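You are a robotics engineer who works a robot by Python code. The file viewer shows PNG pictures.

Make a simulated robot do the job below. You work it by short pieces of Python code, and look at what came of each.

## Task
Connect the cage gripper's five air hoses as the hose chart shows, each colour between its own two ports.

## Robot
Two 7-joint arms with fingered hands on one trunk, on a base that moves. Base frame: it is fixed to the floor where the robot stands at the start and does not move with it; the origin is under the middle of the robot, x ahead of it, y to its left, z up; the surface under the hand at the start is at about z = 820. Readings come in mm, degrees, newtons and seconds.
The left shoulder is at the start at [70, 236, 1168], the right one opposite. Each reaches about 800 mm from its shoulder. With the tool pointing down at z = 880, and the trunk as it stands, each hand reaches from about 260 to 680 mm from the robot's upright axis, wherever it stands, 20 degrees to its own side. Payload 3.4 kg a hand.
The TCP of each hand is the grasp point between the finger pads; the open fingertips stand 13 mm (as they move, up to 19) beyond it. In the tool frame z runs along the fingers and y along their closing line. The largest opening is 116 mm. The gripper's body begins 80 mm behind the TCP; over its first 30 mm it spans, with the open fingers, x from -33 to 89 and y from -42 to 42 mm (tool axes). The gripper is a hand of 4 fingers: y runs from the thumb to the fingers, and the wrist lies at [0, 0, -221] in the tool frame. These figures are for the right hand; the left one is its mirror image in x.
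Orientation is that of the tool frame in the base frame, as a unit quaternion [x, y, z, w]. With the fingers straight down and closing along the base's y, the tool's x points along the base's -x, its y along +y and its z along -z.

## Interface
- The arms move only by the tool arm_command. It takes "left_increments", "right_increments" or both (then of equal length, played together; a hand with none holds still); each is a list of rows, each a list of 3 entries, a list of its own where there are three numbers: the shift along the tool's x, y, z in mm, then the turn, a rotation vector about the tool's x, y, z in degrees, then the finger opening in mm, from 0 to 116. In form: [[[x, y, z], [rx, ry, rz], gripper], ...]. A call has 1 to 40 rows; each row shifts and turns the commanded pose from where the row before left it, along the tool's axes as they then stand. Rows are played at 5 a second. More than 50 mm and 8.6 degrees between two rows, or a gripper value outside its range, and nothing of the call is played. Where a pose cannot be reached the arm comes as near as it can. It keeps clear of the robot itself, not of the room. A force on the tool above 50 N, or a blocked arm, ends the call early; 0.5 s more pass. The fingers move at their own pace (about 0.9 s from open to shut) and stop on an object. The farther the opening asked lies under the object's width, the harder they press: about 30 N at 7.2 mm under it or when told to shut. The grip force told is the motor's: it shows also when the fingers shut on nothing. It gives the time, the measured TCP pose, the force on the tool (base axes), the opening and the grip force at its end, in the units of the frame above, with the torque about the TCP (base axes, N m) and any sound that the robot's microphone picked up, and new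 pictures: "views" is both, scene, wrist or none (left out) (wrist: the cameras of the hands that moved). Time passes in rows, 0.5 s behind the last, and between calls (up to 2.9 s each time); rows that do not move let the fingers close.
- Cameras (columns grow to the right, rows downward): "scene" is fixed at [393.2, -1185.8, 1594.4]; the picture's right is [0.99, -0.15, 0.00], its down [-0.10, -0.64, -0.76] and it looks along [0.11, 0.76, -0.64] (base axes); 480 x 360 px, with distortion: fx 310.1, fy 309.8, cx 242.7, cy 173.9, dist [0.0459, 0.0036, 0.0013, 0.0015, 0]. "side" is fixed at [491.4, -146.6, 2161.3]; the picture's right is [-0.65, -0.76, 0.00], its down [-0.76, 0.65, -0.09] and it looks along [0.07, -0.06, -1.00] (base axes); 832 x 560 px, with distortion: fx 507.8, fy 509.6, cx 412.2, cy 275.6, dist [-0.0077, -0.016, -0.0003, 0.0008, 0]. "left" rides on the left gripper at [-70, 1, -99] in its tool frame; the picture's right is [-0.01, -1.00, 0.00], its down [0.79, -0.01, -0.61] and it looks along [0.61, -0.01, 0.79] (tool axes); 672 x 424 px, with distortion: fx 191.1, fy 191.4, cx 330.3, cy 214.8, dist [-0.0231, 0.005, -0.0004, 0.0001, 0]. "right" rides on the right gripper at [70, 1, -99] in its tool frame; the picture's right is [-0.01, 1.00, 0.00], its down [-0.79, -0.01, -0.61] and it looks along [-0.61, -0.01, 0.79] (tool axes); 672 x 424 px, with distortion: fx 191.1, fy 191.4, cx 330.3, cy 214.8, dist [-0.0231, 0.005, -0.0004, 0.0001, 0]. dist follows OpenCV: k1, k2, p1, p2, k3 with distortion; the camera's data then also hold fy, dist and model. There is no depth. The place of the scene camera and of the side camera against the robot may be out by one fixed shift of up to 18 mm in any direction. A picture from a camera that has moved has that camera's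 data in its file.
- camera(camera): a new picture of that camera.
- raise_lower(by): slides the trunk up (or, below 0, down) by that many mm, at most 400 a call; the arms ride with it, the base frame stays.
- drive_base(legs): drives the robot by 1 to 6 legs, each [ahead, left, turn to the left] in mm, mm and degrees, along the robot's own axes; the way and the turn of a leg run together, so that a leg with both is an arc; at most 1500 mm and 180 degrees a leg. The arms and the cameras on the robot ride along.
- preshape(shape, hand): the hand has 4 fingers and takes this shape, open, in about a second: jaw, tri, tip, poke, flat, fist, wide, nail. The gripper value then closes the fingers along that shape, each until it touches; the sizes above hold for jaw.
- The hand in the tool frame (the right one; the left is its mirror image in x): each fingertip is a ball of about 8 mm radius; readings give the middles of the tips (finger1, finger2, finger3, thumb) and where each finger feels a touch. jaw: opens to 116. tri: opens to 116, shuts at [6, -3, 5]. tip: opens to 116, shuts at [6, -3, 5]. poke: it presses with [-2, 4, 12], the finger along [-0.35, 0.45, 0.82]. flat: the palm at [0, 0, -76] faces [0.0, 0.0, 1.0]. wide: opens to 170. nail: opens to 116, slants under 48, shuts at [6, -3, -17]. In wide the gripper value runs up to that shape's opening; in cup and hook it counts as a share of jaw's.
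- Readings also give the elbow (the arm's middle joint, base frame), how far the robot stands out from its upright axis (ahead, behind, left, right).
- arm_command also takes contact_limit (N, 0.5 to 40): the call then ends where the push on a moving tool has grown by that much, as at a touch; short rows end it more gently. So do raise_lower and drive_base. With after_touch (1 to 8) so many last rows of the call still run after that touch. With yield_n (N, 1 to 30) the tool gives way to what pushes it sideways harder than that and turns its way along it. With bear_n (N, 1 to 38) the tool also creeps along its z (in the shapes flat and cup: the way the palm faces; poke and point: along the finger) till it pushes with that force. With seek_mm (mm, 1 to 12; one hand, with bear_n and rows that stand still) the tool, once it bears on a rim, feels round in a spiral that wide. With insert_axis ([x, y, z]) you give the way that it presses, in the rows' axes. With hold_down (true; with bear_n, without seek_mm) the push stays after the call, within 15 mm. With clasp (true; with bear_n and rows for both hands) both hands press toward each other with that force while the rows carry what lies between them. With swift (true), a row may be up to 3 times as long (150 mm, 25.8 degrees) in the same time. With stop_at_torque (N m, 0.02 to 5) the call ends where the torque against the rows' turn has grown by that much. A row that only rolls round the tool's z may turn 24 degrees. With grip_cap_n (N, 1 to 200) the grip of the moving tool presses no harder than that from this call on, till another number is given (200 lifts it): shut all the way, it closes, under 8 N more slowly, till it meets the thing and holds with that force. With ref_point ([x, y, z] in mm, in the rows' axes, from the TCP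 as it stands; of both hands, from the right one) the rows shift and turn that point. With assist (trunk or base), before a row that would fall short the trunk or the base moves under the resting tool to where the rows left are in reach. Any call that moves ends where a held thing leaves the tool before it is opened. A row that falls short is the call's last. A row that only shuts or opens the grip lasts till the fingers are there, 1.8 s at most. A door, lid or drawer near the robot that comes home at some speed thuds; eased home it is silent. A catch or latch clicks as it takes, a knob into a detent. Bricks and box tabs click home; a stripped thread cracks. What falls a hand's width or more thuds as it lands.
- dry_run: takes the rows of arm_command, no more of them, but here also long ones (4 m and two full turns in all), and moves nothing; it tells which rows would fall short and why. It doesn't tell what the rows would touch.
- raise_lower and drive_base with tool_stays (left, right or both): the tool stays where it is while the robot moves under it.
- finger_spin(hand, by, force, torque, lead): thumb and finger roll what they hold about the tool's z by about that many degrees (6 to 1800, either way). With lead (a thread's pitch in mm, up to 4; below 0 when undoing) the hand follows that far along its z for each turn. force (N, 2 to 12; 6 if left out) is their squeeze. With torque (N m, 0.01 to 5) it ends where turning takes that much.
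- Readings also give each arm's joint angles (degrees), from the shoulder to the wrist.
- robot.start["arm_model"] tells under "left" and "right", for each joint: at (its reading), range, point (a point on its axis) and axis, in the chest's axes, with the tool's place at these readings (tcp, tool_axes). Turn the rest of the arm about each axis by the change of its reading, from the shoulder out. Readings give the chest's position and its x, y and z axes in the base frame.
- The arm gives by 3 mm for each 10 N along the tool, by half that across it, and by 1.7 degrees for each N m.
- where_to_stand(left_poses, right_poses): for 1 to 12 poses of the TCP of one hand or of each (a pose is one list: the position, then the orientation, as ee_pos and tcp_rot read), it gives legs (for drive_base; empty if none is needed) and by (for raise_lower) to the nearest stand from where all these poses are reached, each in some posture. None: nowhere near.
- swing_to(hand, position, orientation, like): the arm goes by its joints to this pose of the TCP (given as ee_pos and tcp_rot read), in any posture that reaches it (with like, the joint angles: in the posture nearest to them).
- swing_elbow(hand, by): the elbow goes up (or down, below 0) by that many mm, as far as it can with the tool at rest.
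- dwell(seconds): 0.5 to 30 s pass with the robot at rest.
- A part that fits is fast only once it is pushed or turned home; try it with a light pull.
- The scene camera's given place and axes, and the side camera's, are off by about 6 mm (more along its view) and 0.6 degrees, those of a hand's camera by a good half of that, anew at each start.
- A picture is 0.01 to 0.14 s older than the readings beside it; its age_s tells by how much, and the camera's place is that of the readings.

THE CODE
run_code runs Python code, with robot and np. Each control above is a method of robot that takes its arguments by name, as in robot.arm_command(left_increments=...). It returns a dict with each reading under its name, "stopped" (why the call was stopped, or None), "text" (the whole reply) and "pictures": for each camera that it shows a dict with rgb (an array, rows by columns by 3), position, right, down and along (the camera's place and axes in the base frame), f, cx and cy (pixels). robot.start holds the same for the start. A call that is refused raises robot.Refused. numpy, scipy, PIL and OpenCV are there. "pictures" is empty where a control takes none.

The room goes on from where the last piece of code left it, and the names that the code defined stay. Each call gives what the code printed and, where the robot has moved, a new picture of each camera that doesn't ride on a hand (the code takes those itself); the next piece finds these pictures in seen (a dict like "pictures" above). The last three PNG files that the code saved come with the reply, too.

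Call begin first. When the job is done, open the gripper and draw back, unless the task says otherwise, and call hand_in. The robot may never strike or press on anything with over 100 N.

Request:
begin()

```text
The code runs in /workdir/runs/start0.
time: 0.0
left_ee_pos: [410.7, -31.8, 1184.8]
left_tcp_rot: [0.0, 1.0, 0.001, 0.0]
left_wrist_force: [-0.2, -0.2, -1.0]
left_torque: [-0.01, -0.01, 0.02]
left_finger_gap: 115.7
left_grasp_force: 0.1
left_shape: jaw
left_fingertips: [[-19.0, 65.7, 5.0], [19.9, 66.6, 4.4], [18.8, -65.7, 4.4], [-19.0, -66.8, 4.9]]
left_joint angles: [110.5, 4.6, -70.4, 75.5, -74.0, 114.6, -12.0]
left_elbow: [323.3, 228.9, 1271.9]
right_ee_pos: [301.7, -437.0, 1254.0]
right_tcp_rot: [0.0, 1.0, 0.001, -0.001]
right_wrist_force: [0.3, -0.5, 0.7]
right_torque: [0.0, 0.01, -0.01]
right_finger_gap: 115.8
right_grasp_force: 0.1
right_shape: jaw
right_fingertips: [[18.3, 65.5, 5.4], [-18.9, 65.8, 4.9], [-18.9, -66.0, 4.5], [19.0, -66.9, 4.7]]
right_joint angles: [23.2, 126.4, 6.6, 94.9, 130.2, -115.3, -81.4]
right_elbow: [31.4, -452.3, 1330.7]
trunk travel left (down, up): [-675.0, 265.0]
robot x, y, heading: [0.6, 1.4, -0.0]
stands out: [506.0, 263.0, 299.0, 525.0]
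chest position: [1.7, -2.1, 1168.7]
chest axes: [[1.0, 0.0, -0.002], [0.0, 1.0, 0.0016], [0.002, -0.0016, 1.0]]
at 0 s; pictures: scene, side
```

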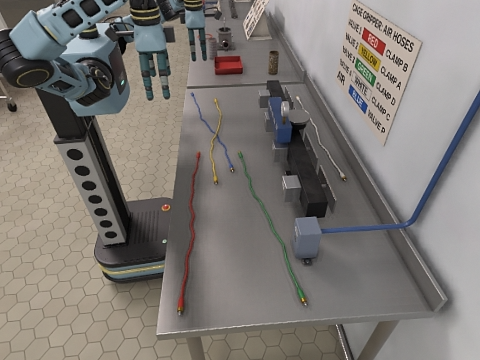

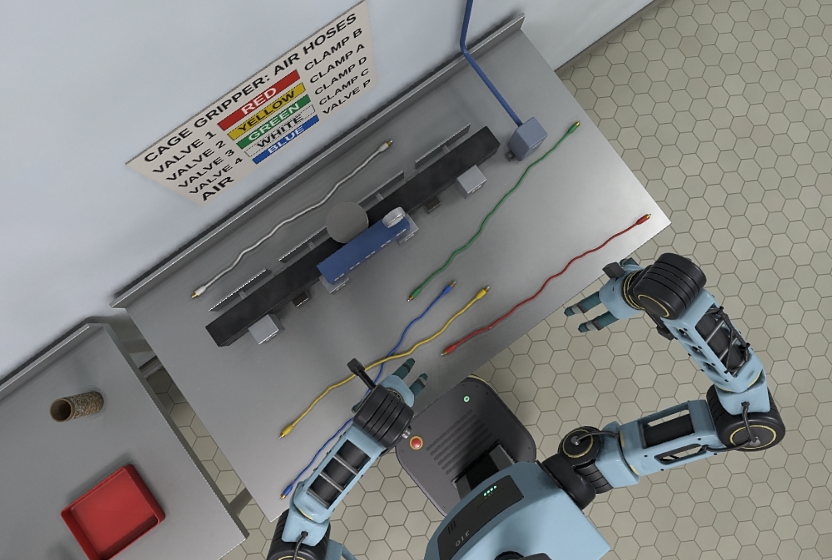

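```python
import numpy as np, cv2
from PIL import Image
print(robot.start.keys())
print(robot.start['arm_model'])
def save(p,name,box=None,s=2):
    im=Image.fromarray(p['rgb'])
    if box: im=im.crop(box)
    im=im.resize((int(im.width*s),int(im.height*s)),Image.LANCZOS); im.save(name)
P=robot.start['pictures']
print({k:{kk:vv for kk,vv in v.items() if kk!='rgb'} for k,v in P.items()})
save(P['side'],'a.png',(100,0,700,520),2.5)
l=robot.camera(camera='left'); r=robot.camera(camera='right')
print(l['text'])
save(l['pictures']['left'],'l.png',s=2);save(r['pictures']['right'],'r.png',s=2)
```

```text
dict_keys(['stopped', 'text', 'time', 'left_ee_pos', 'left_tcp_rot', 'left_wrist_force', 'left_torque', 'left_finger_gap', 'left_grasp_force', 'left_shape', 'left_fingertips', 'left_joint angles', 'left_elbow', 'right_ee_pos', 'right_tcp_rot', 'right_wrist_force', 'right_torque', 'right_finger_gap', 'right_grasp_force', 'right_shape', 'right_fingertips', 'right_joint angles', 'right_elbow', 'trunk travel left (down, up)', 'robot x, y, heading', 'stands out', 'chest position', 'chest axes', 'pictures', 'arm_model'])
{'left': {'at': [110.46, 4.61, -70.43, 75.51, -73.97, 114.59, -12.04], 'range': [[-66.0, 170.0], [-23.0, 147.0], [-147.0, 147.0], [2.0, 144.0], [-164.0, 164.0], [-115.0, 115.0], [-172.0, 172.0]], 'point': [[67.7, 171.0, 0.0], [67.7, 237.9, -0.2], [144.3, 244.6, 28.6], [321.6, 233.2, 105.4], [366.1, 155.9, 153.3], [404.9, -27.5, 239.7], [405.1, -27.6, 184.7]], 'axis': [[0.0, -1.0, 0.0016], [-0.3514, 0.0015, 0.9362], [-0.9332, -0.0809, -0.3502], [0.3563, -0.3353, -0.8721], [-0.1882, 0.8885, -0.4185], [0.978, 0.2085, 0.0028], [-0.0033, 0.002, 1.0]], 'slides': [False, False, False, False, False, False, False], 'tcp': [405.7, -28.0, 18.3], 'tool_axes': [[-1.0, 0.0002, -0.0033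], [0.0002, 1.0, -0.002], [0.0033, -0.002, -1.0]]}, 'right': {'at': [23.19, 126.39, 6.57, 94.9, 130.19, -115.27, -81.35], 'range': [[-66.0, 170.0], [-23.0, 147.0], [-147.0, 147.0], [2.0, 144.0], [-164.0, 164.0], [-115.0, 115.0], [-172.0, 172.0]], 'point': [[67.7, -167.3, 0.5], [67.7, -234.2, 0.6], [48.4, -300.2, 45.4], [28.6, -452.2, 163.7], [110.8, -461.7, 222.1], [295.0, -433.4, 310.7], [295.2, -433.5, 255.7]], 'axis': [[0.0, -1.0, 0.0016], [-0.9184, -0.0006, -0.3956], [-0.2347, -0.8042, 0.5461], [-0.4215, 0.5904, 0.6883], [0.8928, 0.1371, 0.4292], [0.1505, -0.9886, 0.0026], [0.003, -0.0022, -1.0]], 'slides': [False, False, False, False, False, False, False], 'tcp': [295.7, -433.9, 89.3], 'tool_axes': [[-1.0, -0.0001, -0.003], [-0.0001, 1.0, -0.0022], [0.003, -0.0022, -1.0]]}}
{'scene': {'position': array([  393.2, -1185.8,  1594.4]), 'right': array([ 0.9889, -0.1485,  0.    ]), 'down': array([-0.0957, -0.6375, -0.7645]), 'along': array([ 0.1135,  0.756 , -0.6447]), 'f': 310.1, 'cx': 242.7, 'cy': 173.9, 'fy': 309.8, 'dist': array([0.0459, 0.0036, 0.0013, 0.0015, 0.    ]), 'model': 'radial', 'age_s': 0.06}, 'right': {'position': array([ 232.1, -439.6, 1354.4]), 'right': array([0.0083, 1.    , 0.0011]), 'down': array([ 0.7958, -0.0073,  0.6056]), 'along': array([ 0.6055, -0.0041, -0.7958]), 'f': 191.1, 'cx': 330.3, 'cy': 214.8, 'fy': 191.4, 'dist': array([-0.0231,  0.005 , -0.0004,  0.0001,  0.    ]), 'model': 'radial', 'age_s': 0.03}, 'left': {'position': array([ 479.9,  -30.8, 1284.9]), 'right': array([ 0.0089, -1.    , -0.0013]), 'down': array([-0.7949, -0.0078,  0.6068]), 'along': array([-0.6067, -0.0043, -0.7949]), 'f': 191.1, 'cx': 330.3, 'cy': 214.8, 'fy': 191.4, 'dist': array([-0.0231,  0.005 , -0.0004,  0.0001,  0.    ]), 'model': 'radial', 'age_s': 0.054}, 'side':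 {'position': array([ 491.4, -146.6, 2161.3]), 'right': array([-0.6523, -0.7579,  0.    ]), 'down': array([-0.755 ,  0.6498, -0.0874]), 'along': array([ 0.0663, -0.057 , -0.9962]), 'f': 507.8, 'cx': 412.2, 'cy': 275.6, 'fy': 509.6, 'dist': array([-0.0077, -0.016 , -0.0003,  0.0008,  0.    ]), 'model': 'radial', 'age_s': 0.063}}
taken
at 0 s; pictures: a.png, l.png, r.png
```

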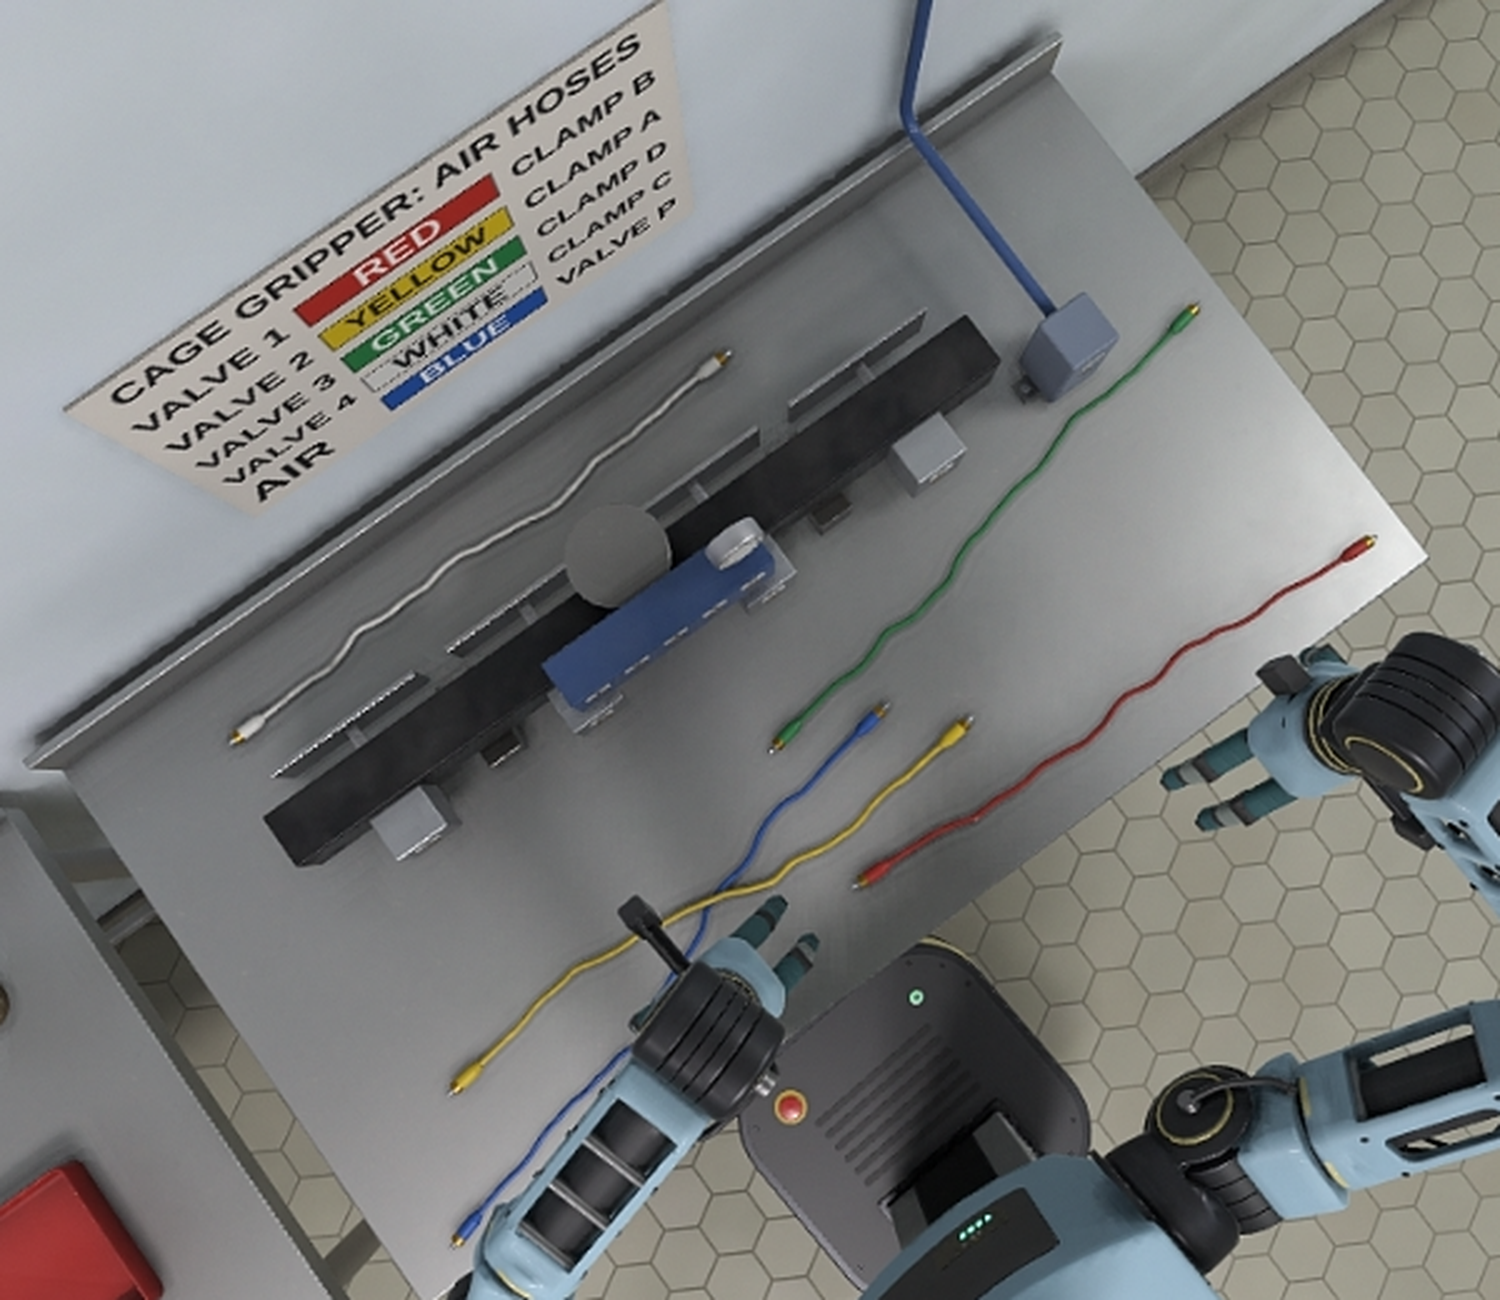

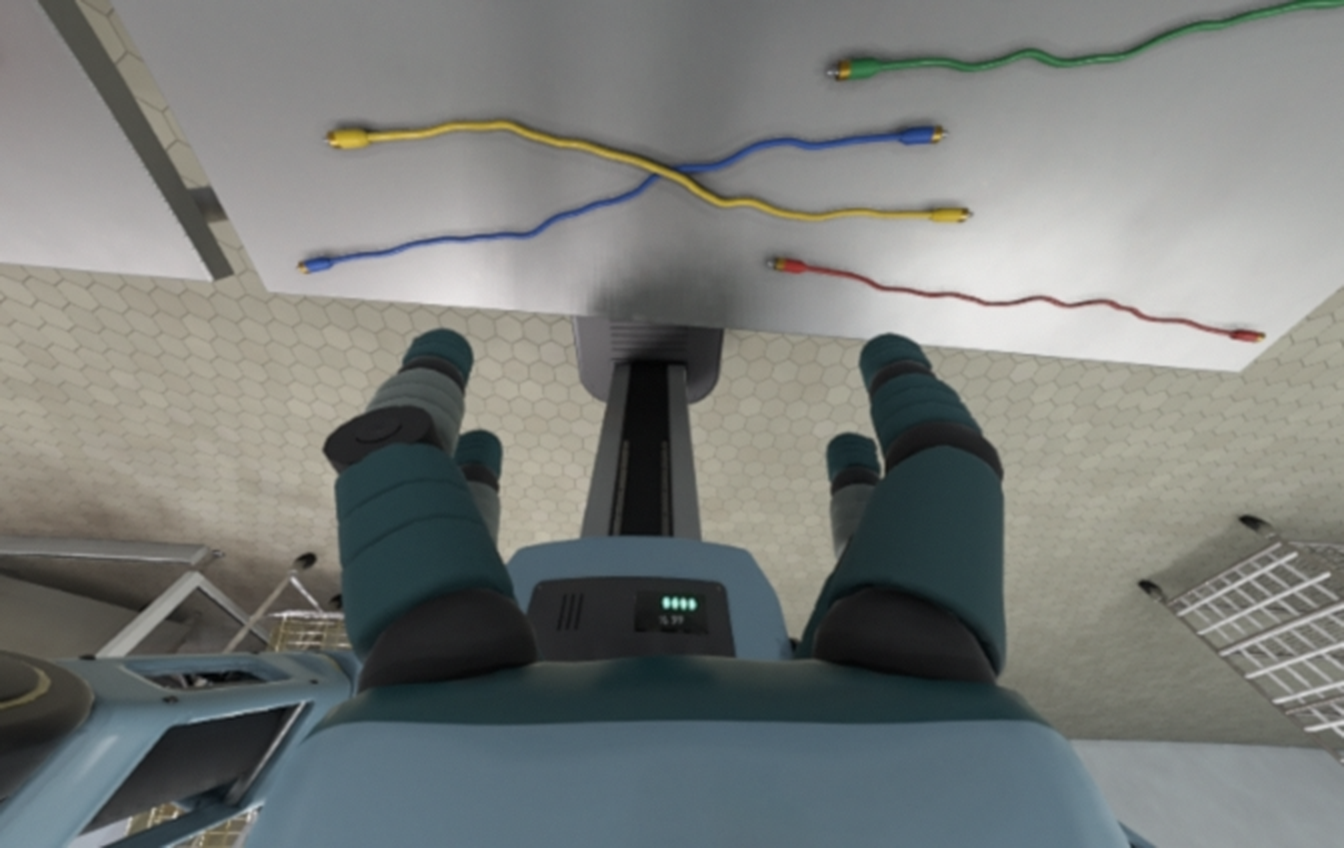

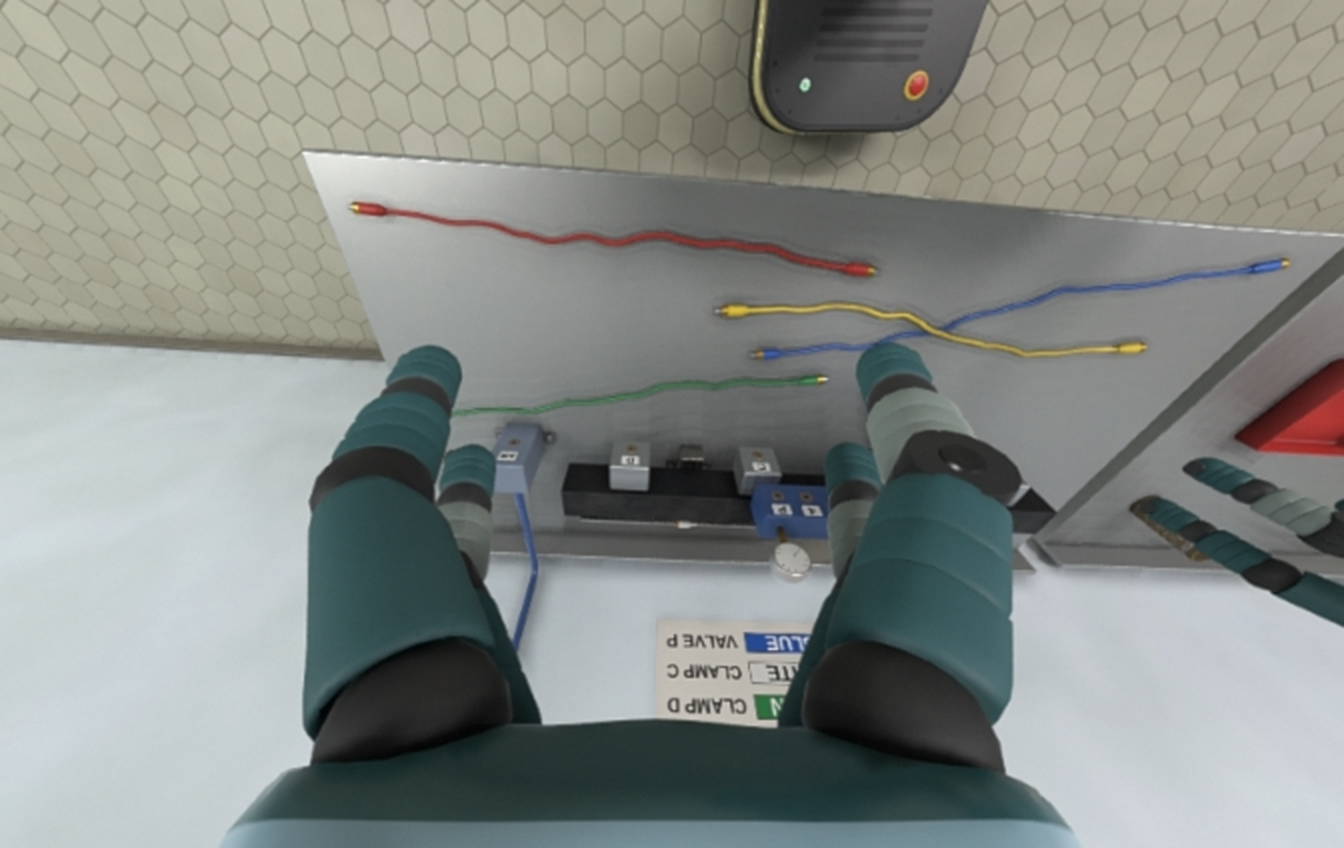

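```python
from scipy.spatial.transform import Rotation as Rot
np.set_printoptions(precision=1,suppress=True,linewidth=160)
def Kd(p): return np.array([[p['f'],0,p['cx']],[0,p.get('fy',p['f']),p['cy']],[0,0,1.]]),np.array(p['dist'],float)
def ray(p,uv):
    K,d=Kd(p)
    n=cv2.undistortPointsIter(np.array([[uv]],float),K,d,None,None,(cv2.TERM_CRITERIA_COUNT,50,0))[0,0]
    v=n[0]*np.array(p['right'])+n[1]*np.array(p['down'])+np.array(p['along'])
    return np.array(p['position'],float),v/np.linalg.norm(v)
def onz(p,uv,z):
    o,v=ray(p,uv); return o+v*(z-o[2])/v[2]
def onplane(p,uv,p0,n):
    o,v=ray(p,uv); return o+v*np.dot(np.array(p0)-o,n)/np.dot(v,n)
def proj(p,X):
    K,d=Kd(p); X=np.atleast_2d(X)-np.array(p['position'])
    c=np.stack([X@p['right'],X@p['down'],X@p['along']],1)
    return cv2.projectPoints(c.astype(float),np.zeros(3),np.zeros(3),K,d)[0][:,0].squeeze()
def tri(obs):
    A=np.zeros((3,3));b=np.zeros(3);rs=[]
    for p,uv in obs:
        o,v=ray(p,uv);M=np.eye(3)-np.outer(v,v);A+=M;b+=M@o;rs.append((o,M))
    X=np.linalg.solve(A,b)
    return X,np.array([np.linalg.norm(M@(X-o)) for o,M in rs])
S0=P['side'];C0=P['scene'];L0=l['pictures']['left'];R0=r['pictures']['right']
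def s25(u,v): return ((u+.5)/2.5-.5+100,(v+.5)/2.5-.5)
pts={'red_R':(1358,549),'red_L':(874,876),'green_R':(1183,320),'green_L':(786,736),'blue_R':(872,721),'blue_L':(466,1228),'yel_R':(955,733),'yel_L':(466,1078),'white_R':(709,368),'white_L':(250,727),'tabFR':(1427,557),'tabFL':(422,1300),'tabBR':(1055,75),'tabBL':(65,772)}
for k,v in pts.items(): print(k,onz(S0,s25(*v),826))
print(tri([(S0,s25(1358,549)),(R0,(184,104)),(L0,(622.5,168))]))
print(tri([(S0,s25(874,876)),(R0,(429.5,135)),(L0,(395.5,132.5))]))
print(tri([(S0,s25(955,733)),(R0,(367.5,155.5)),(L0,(474,107.5))]))
print('D top',tri([(S0,s25(928,453)),(C0,(293,181))]))
save(C0,'a.png',(160,60,420,330),5)
save(R0,'b.png',(220,190,560,310),4)
```

```text
red_R [ 292.5 -787.7  826. ]
red_L [ 370.  -169.6  826. ]
green_R [ 600.1 -814.9  826. ]
green_L [ 540.1 -195.   826. ]
blue_R [ 492.9 -274.   826. ]
blue_L [373.6 380.1 826. ]
yel_R [ 426.5 -331.9  826. ]
yel_L [488.9 284.4 826. ]
white_R [ 894.7 -390.6  826. ]
white_L [916.4 228.  826. ]
tabFR [ 238. -838.  826.]
tabFL [348.  459.8 826. ]
tabBR [ 898.3 -895.6  826. ]
tabBL [1007.6  406.9  826. ]
(array([ 291.3, -789.8,  828.3]), array([3.2, 4.2, 2. ]))
(array([ 369.6, -175.3,  829.7]), array([5.8, 2.8, 3.7]))
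(array([ 424. , -334.3,  829.6]), array([3.8, 2.1, 3. ]))
D top (array([ 657.8, -477.8,  940.9]), array([3.1, 3.1]))
at 0 s; pictures: a.png, b.png
```

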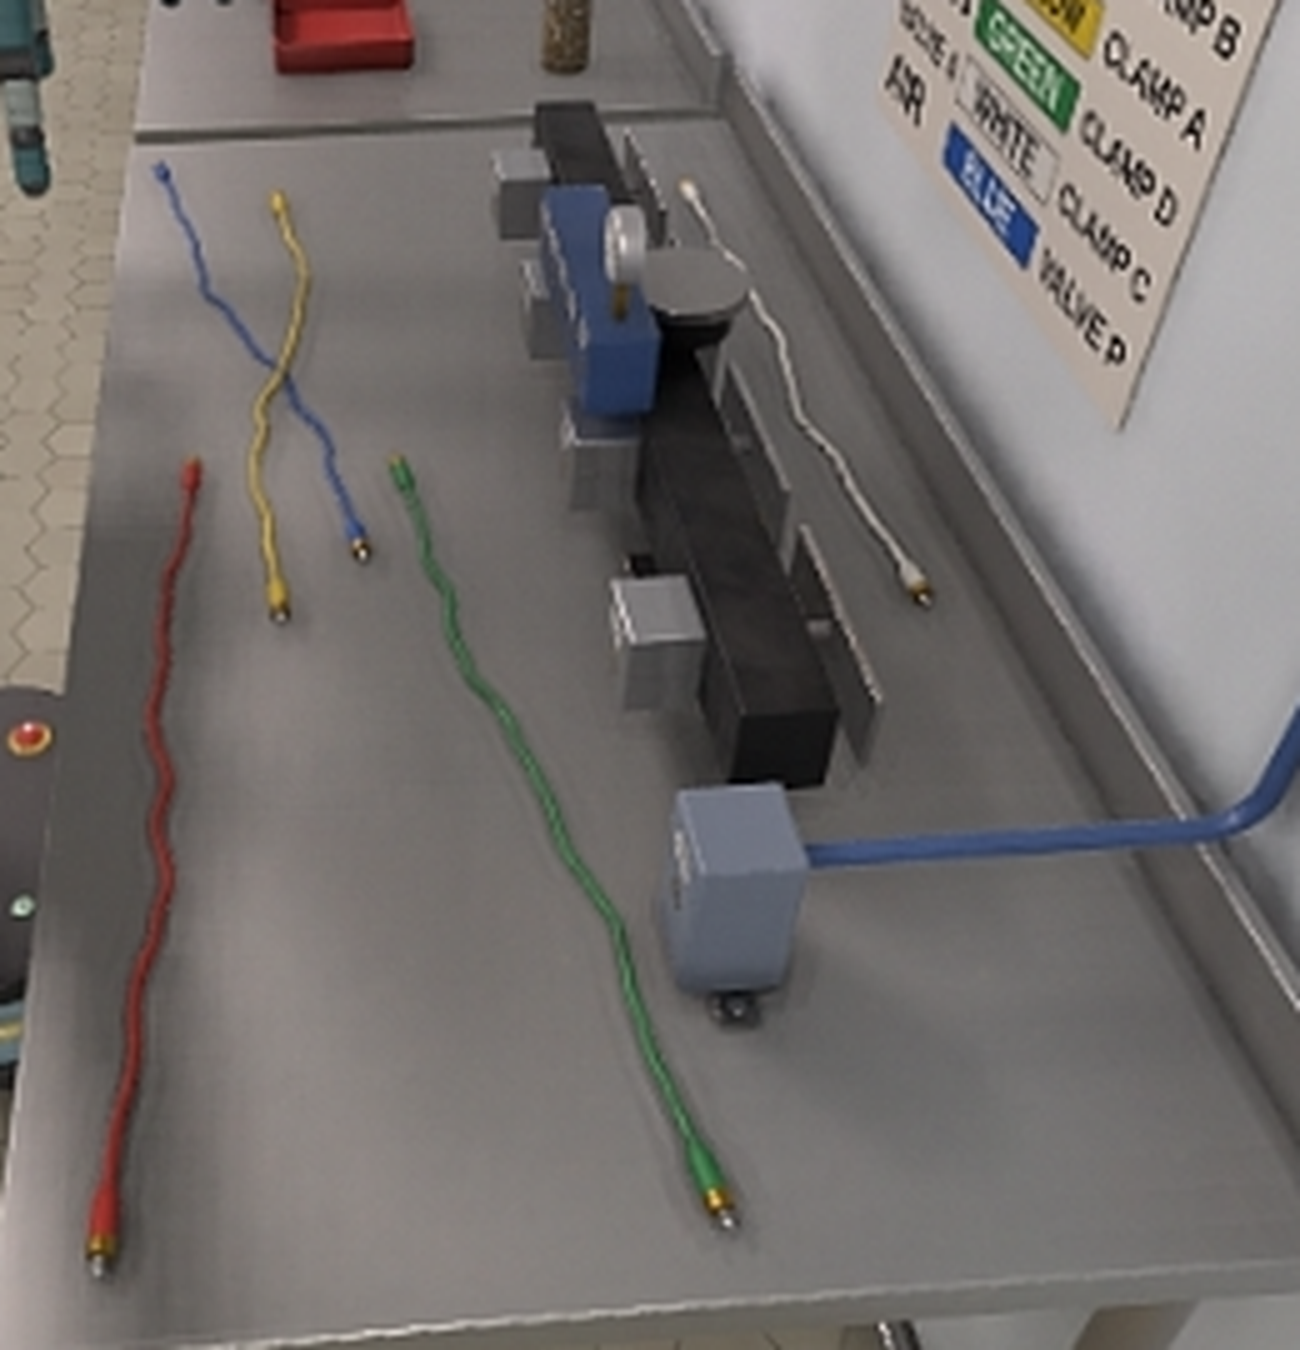

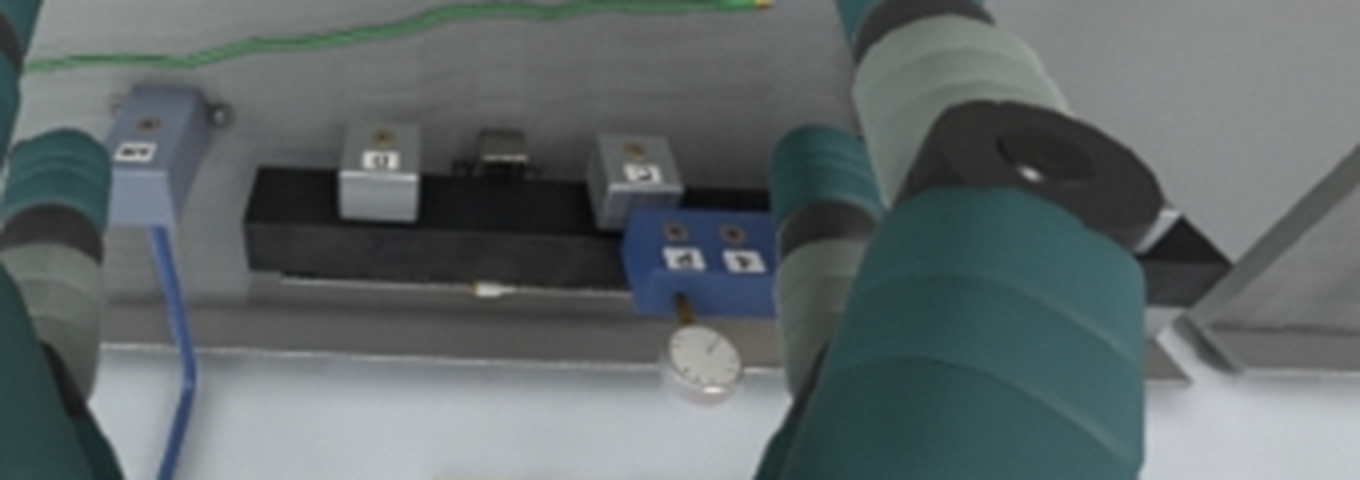

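```python
ST=dict(robot.start)
def upd(r):
    for k,v in r.items():
        if k not in('pictures',): ST[k]=v
    return r
def pose(h): return np.array(ST[h+'_ee_pos'],float),Rot.from_quat(ST[h+'_tcp_rot']).as_matrix()
ang=np.radians(-4.85)
N=np.array([np.cos(ang),np.sin(ang),0]);T=np.array([-np.sin(ang),np.cos(ang),0]);Z=np.array([0,0,1.])
def W(n,t,z): return n*N+t*T+z*Z
def NT(X): X=np.array(X); return np.array([X@N,X@T,X@Z])
def ori(pitch=0,yaw=0,flip=False):
    # yaw: direction (deg, left of N) toward which the fingers lean
    Rz=Rot.from_euler('z',yaw,degrees=True).as_matrix();n=Rz@N;t=Rz@T;p=np.radians(pitch)
    z=-np.cos(p)*Z+np.sin(p)*n;y=-t if flip else t
    return np.stack([np.cross(y,z),y,z],1)
GAP={'left':116,'right':116}
def rows_to(p0,R0,p1,R1,g,step=30,astep=6,nmin=1):
    rv=Rot.from_matrix(R0.T@R1).as_rotvec()
    n=int(max(nmin,np.ceil(np.linalg.norm(p1-p0)/step),np.ceil(np.degrees(np.linalg.norm(rv))/astep)))
    rows=[];R=R0.copy();dR=Rot.from_rotvec(rv/n).as_matrix()
    for i in range(n):
        rows.append([[float(a) for a in R.T@(p1-p0)/n],[float(a) for a in np.degrees(rv/n)],float(g)]);R=R@dR
    return rows
def brief(r,h):
    p,R=pose(h)
    print(h,'t=%.0f'%r['time'],'NT',NT(p),'F',NT(r[h+'_wrist_force']),'gap',r[h+'_finger_gap'],'gf',r[h+'_grasp_force'],'stop',r['stopped'],'J',np.round(r[h+'_joint angles']).astype(int))
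    for ln in r['text'].split('\n'):
        if any(w in ln.lower() for w in('sound','short','touch','click','thud')): print('   >',ln)
def plan(h,wps,g=None,step=30,astep=6):
    p,R=pose(h);rows=[]
    if g is None: g=GAP[h]
    for p1,R1 in wps:
        p1=p if p1 is None else np.array(p1,float);R1=R if R1 is None else R1
        rows+=rows_to(p,R,p1,R1,g,step,astep);p,R=p1,R1
    return rows,p,R
def move(h,p1=None,R1=None,g=None,step=30,astep=6,wps=None,quiet=False,**kw):
    if g is not None: GAP[h]=g
    rows,pe,Re=plan(h,wps or [(p1,R1)],None,step,astep)
    for i in range(0,len(rows),40):
        r=upd(robot.arm_command(**{h+'_increments':rows[i:i+40]},**kw))
        if r['stopped']: break
    p,R=pose(h)
    e=np.linalg.norm(p-pe);ea=np.degrees(Rot.from_matrix(R.T@Re).magnitude())
    if not quiet or r['stopped'] or e>4 or ea>2: brief(r,h);print('    err %.1f mm %.1f deg'%(e,ea))
    return r
def dry(h,wps):
    rows,_,_=plan(h,wps,step=45,astep=8)
    r=robot.dry_run(**{h+'_increments':rows[:40]});print(len(rows),r['text']);return r
def cam(c):
    r=robot.camera(camera=c);return r['pictures'][c]
def Q(R): return [float(a) for a in Rot.from_matrix(R).as_quat()]
for k,v in pts.items(): print(k,NT(onz(S0,s25(*v),826)))
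print(NT([657.8,-477.8,940.9]))
dry('right',[(W(520,-330,1050),ori(25))])
dry('right',[(W(520,-330,1050),ori(25)),(W(560,-330,950),ori(25))])
```

```text
red_R [ 358.1 -760.1  826. ]
red_L [ 383.  -137.7  826. ]
green_R [ 666.9 -761.2  826. ]
green_L [ 554.7 -148.7  826. ]
blue_R [ 514.3 -231.3  826. ]
blue_L [340.1 410.3 826. ]
yel_R [ 453.  -294.7  826. ]
yel_L [463.1 324.8 826. ]
white_R [ 924.6 -313.5  826. ]
white_L [893.8 304.6 826. ]
tabFR [ 307.9 -814.9  826. ]
tabFL [307.9 487.5 826. ]
tabBR [ 970.8 -816.5  826. ]
tabBL [969.6 490.6 826. ]
[ 695.8 -420.5  940.9]
7 every row is in reach
right fingertips at the last pose, as now bent (base frame): [[479.0, -306.0, 1039.0], [513.0, -309.0, 1055.0], [502.0, -440.0, 1056.0], [468.0, -437.0, 1039.0]]
10 every row is in reach
right fingertips at the last pose, as now bent (base frame): [[519.0, -309.0, 939.0], [553.0, -312.0, 956.0], [542.0, -444.0, 956.0], [508.0, -441.0, 940.0]]
at 0 s; pictures: scene, side
```

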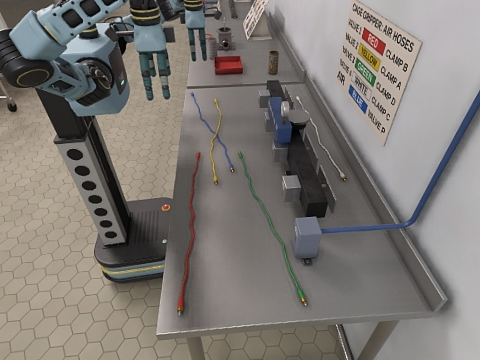

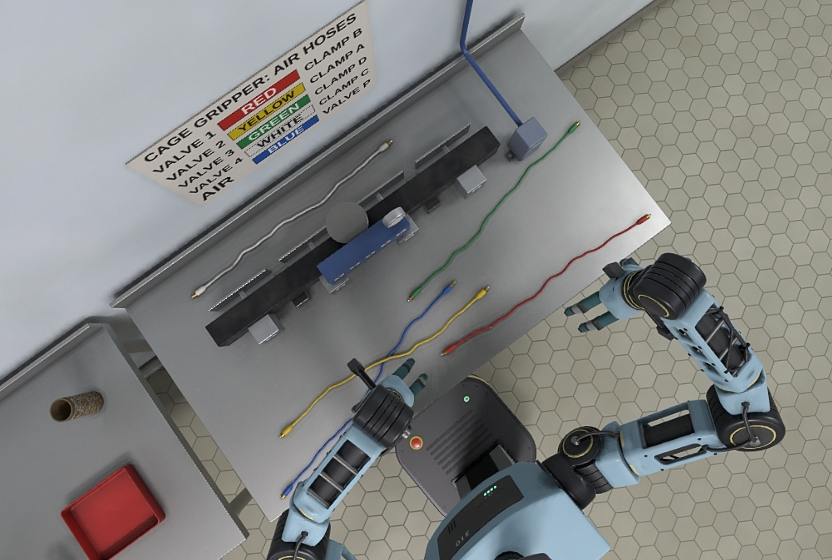

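```python
def savew(p,name,box=None,s=2,rot=False):
    im=Image.fromarray(p['rgb'])
    if box: im=im.crop(box)
    im=im.resize((int(im.width*s),int(im.height*s)),Image.LANCZOS)
    if rot: im=im.rotate(180)
    im.save(name)
move('right',W(520,-330,1050),ori(30))
V={}
V['r1']=cam('right');save(V['r1'],'a.png')
move('right',W(580,-330,930),ori(35))
V['r2']=cam('right');save(V['r2'],'b.png')
```

```text
right t=4 NT [ 519.1 -329.5 1051.3] F [ 0.3  0.1 -0.3] gap 115.8 gf 0.0 stop None J [  0 116   2 120  94 -55 -49]
    err 1.7 mm 0.2 deg
right t=5 NT [ 579.1 -329.3  930.1] F [-0.1 -0.4  0. ] gap 115.8 gf 0.0 stop None J [-37 121  13 110  70 -33 -29]
    err 1.1 mm 0.4 deg
at 5 s; pictures: scene, side, a.png, b.png
```

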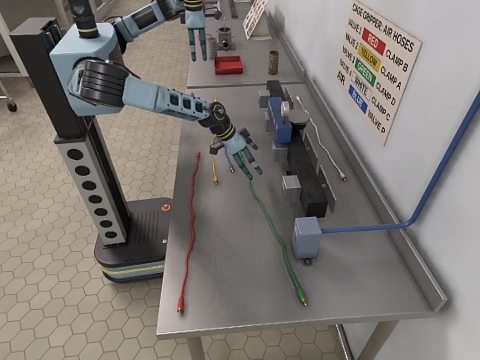

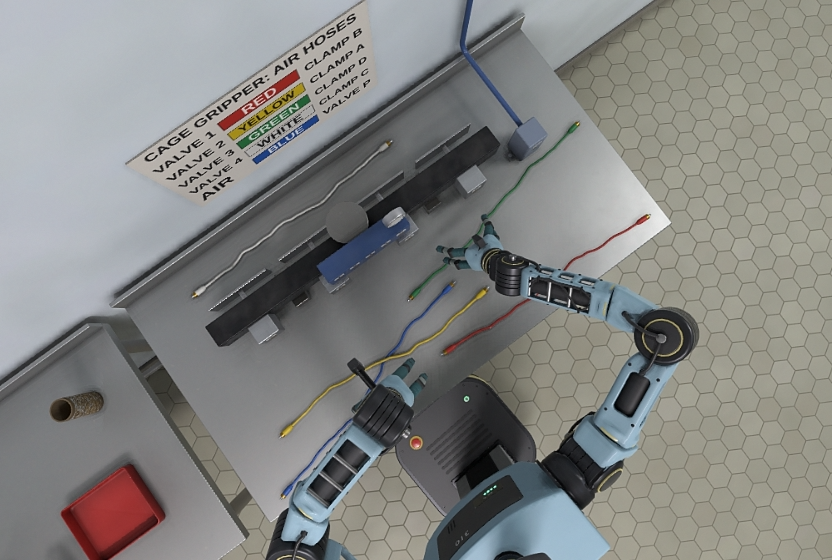

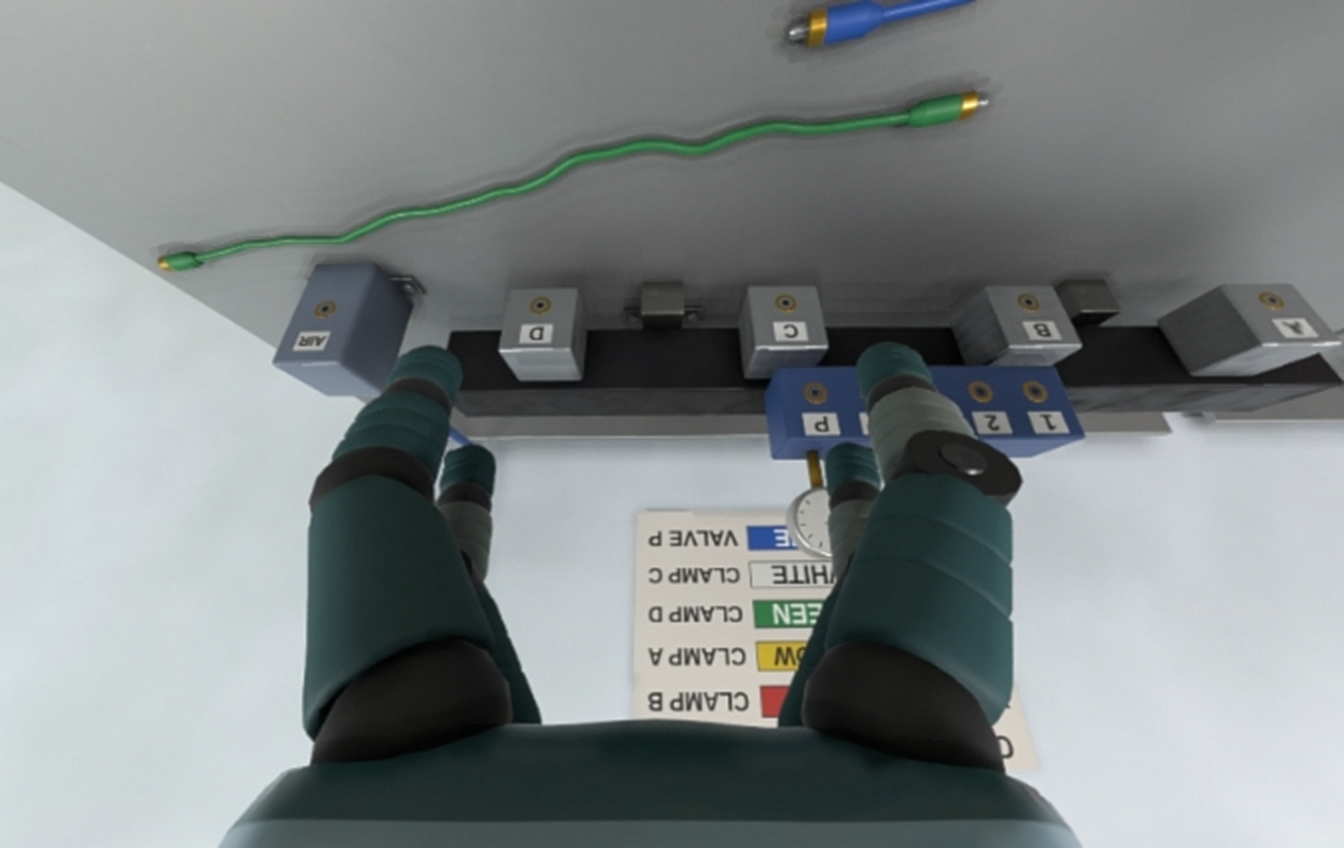

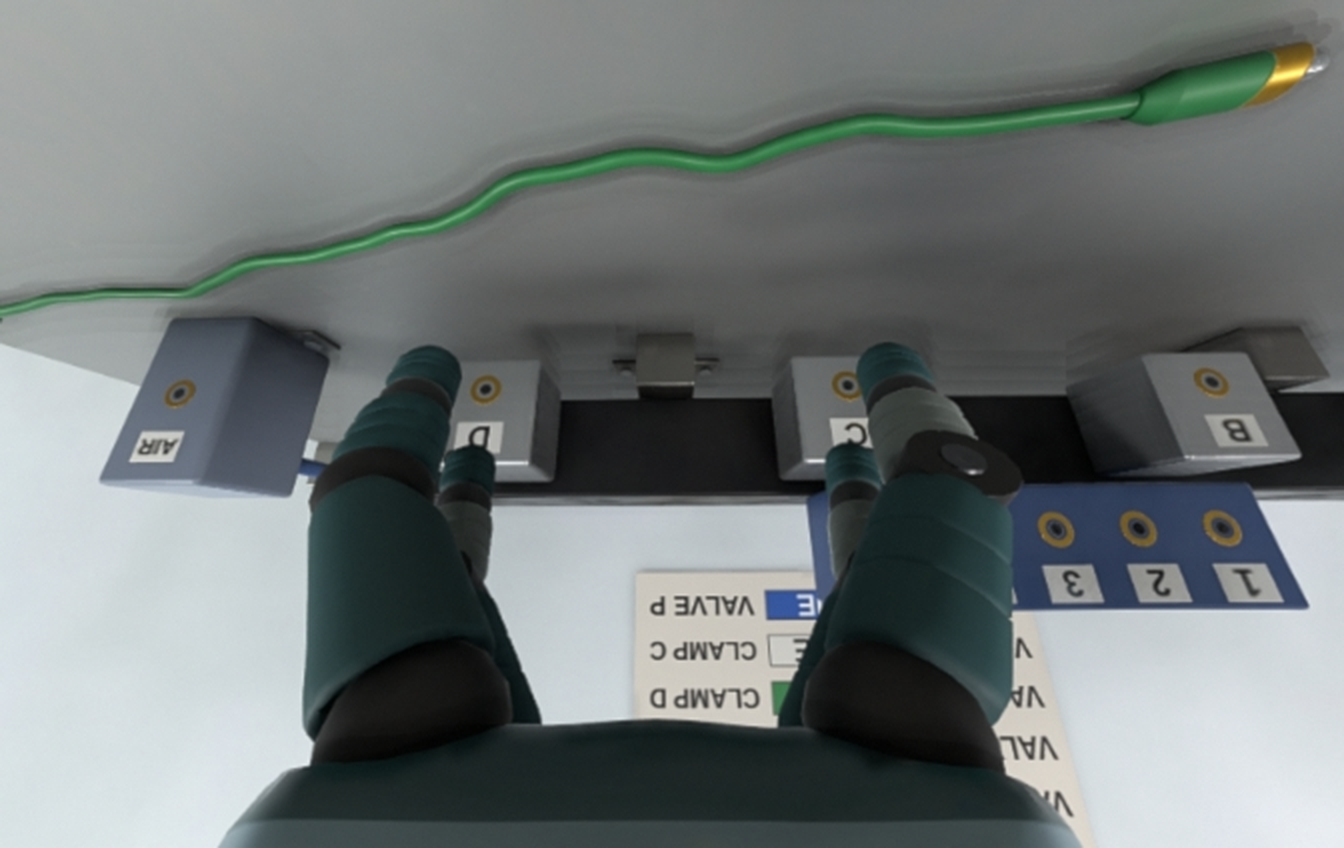

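```python
def h2(u,v,s=2,o=(0,0)): return ((u+.5)/s-.5+o[0],(v+.5)/s-.5+o[1])
o1={'AIR':(325,309),'D':(540,305),'C':(785,302),'B':(1028,301),'A':(1270,300),'P':(815,392),'2':(980,391),'1':(1035,391)}
o2={'AIR':(179,393),'D':(485,388),'C':(846,385),'B':(1211,381),'3':(1056,529),'2':(1138,528),'1':(1221,527)}
for k in o1:
    if k in o2:
        X,e=tri([(V['r1'],h2(*o1[k])),(V['r2'],h2(*o2[k]))]);print(k,NT(X),e)
def shot(c,name=None):
    p=cam(c)
    if c in('left','right'): p['tcp']=pose(c);p['cam']=c
    if name: V[name]=p
    return p
move('left',W(430,200,1150),ori(0))
move('right',W(580,-500,950),ori(25));save(shot('right','r3'),'a.png')
move('right',W(560,-420,1000),ori(10,30));shot('right','r4')
move('right',W(580,-250,1000),ori(25,0));save(shot('right','r5'),'b.png')
move('right',W(580,-130,960),ori(30,20));save(shot('right','r6'),'c.png')
```

```text
AIR [ 668.  -621.7  879.9] [0.4 0.4]
D [ 667.7 -433.9  879. ] [0.4 0.4]
C [ 665.8 -224.9  879.6] [0.4 0.4]
B [664.1 -15.5 879.7] [0.1 0.1]
2 [675.3 -75.7 960.4] [0.1 0.1]
1 [676.3 -29.7 960.1] [0. 0.]
left t=8 NT [ 428.7  202.5 1149.1] F [-0.7  0.7  0.2] gap 115.7 gf 0.1 stop None J [118  42 -89  96 -67 106 -36]
    err 2.9 mm 0.2 deg
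right t=10 NT [ 581.  -501.7  949. ] F [-0.2 -0.6 -1.1] gap 115.8 gf 0.1 stop None J [-36 109  16  80 110 -48 -90]
    err 2.2 mm 0.3 deg
right t=12 NT [ 557.9 -418.5 1002.9] F [-0.   0.5  0.5] gap 115.8 gf 0.0 stop None J [ -39  120   26   78  120  -70 -114]
    err 3.9 mm 0.6 deg
right t=13 NT [ 580.7 -250.7  998.8] F [0.3 0.1 1.3] gap 115.8 gf 0.1 stop None J [-36 135  26 105 101 -46 -41]
    err 1.5 mm 0.3 deg
right t=15 NT [ 580.  -130.4  960.6] F [ 0.2  0.4 -0.1] gap 115.8 gf 0.1 stop None J [-51 142  39 107  88 -38 -38]
    err 0.7 mm 0.4 deg
at 15 s; pictures: scene, side, a.png, b.png, c.png
```

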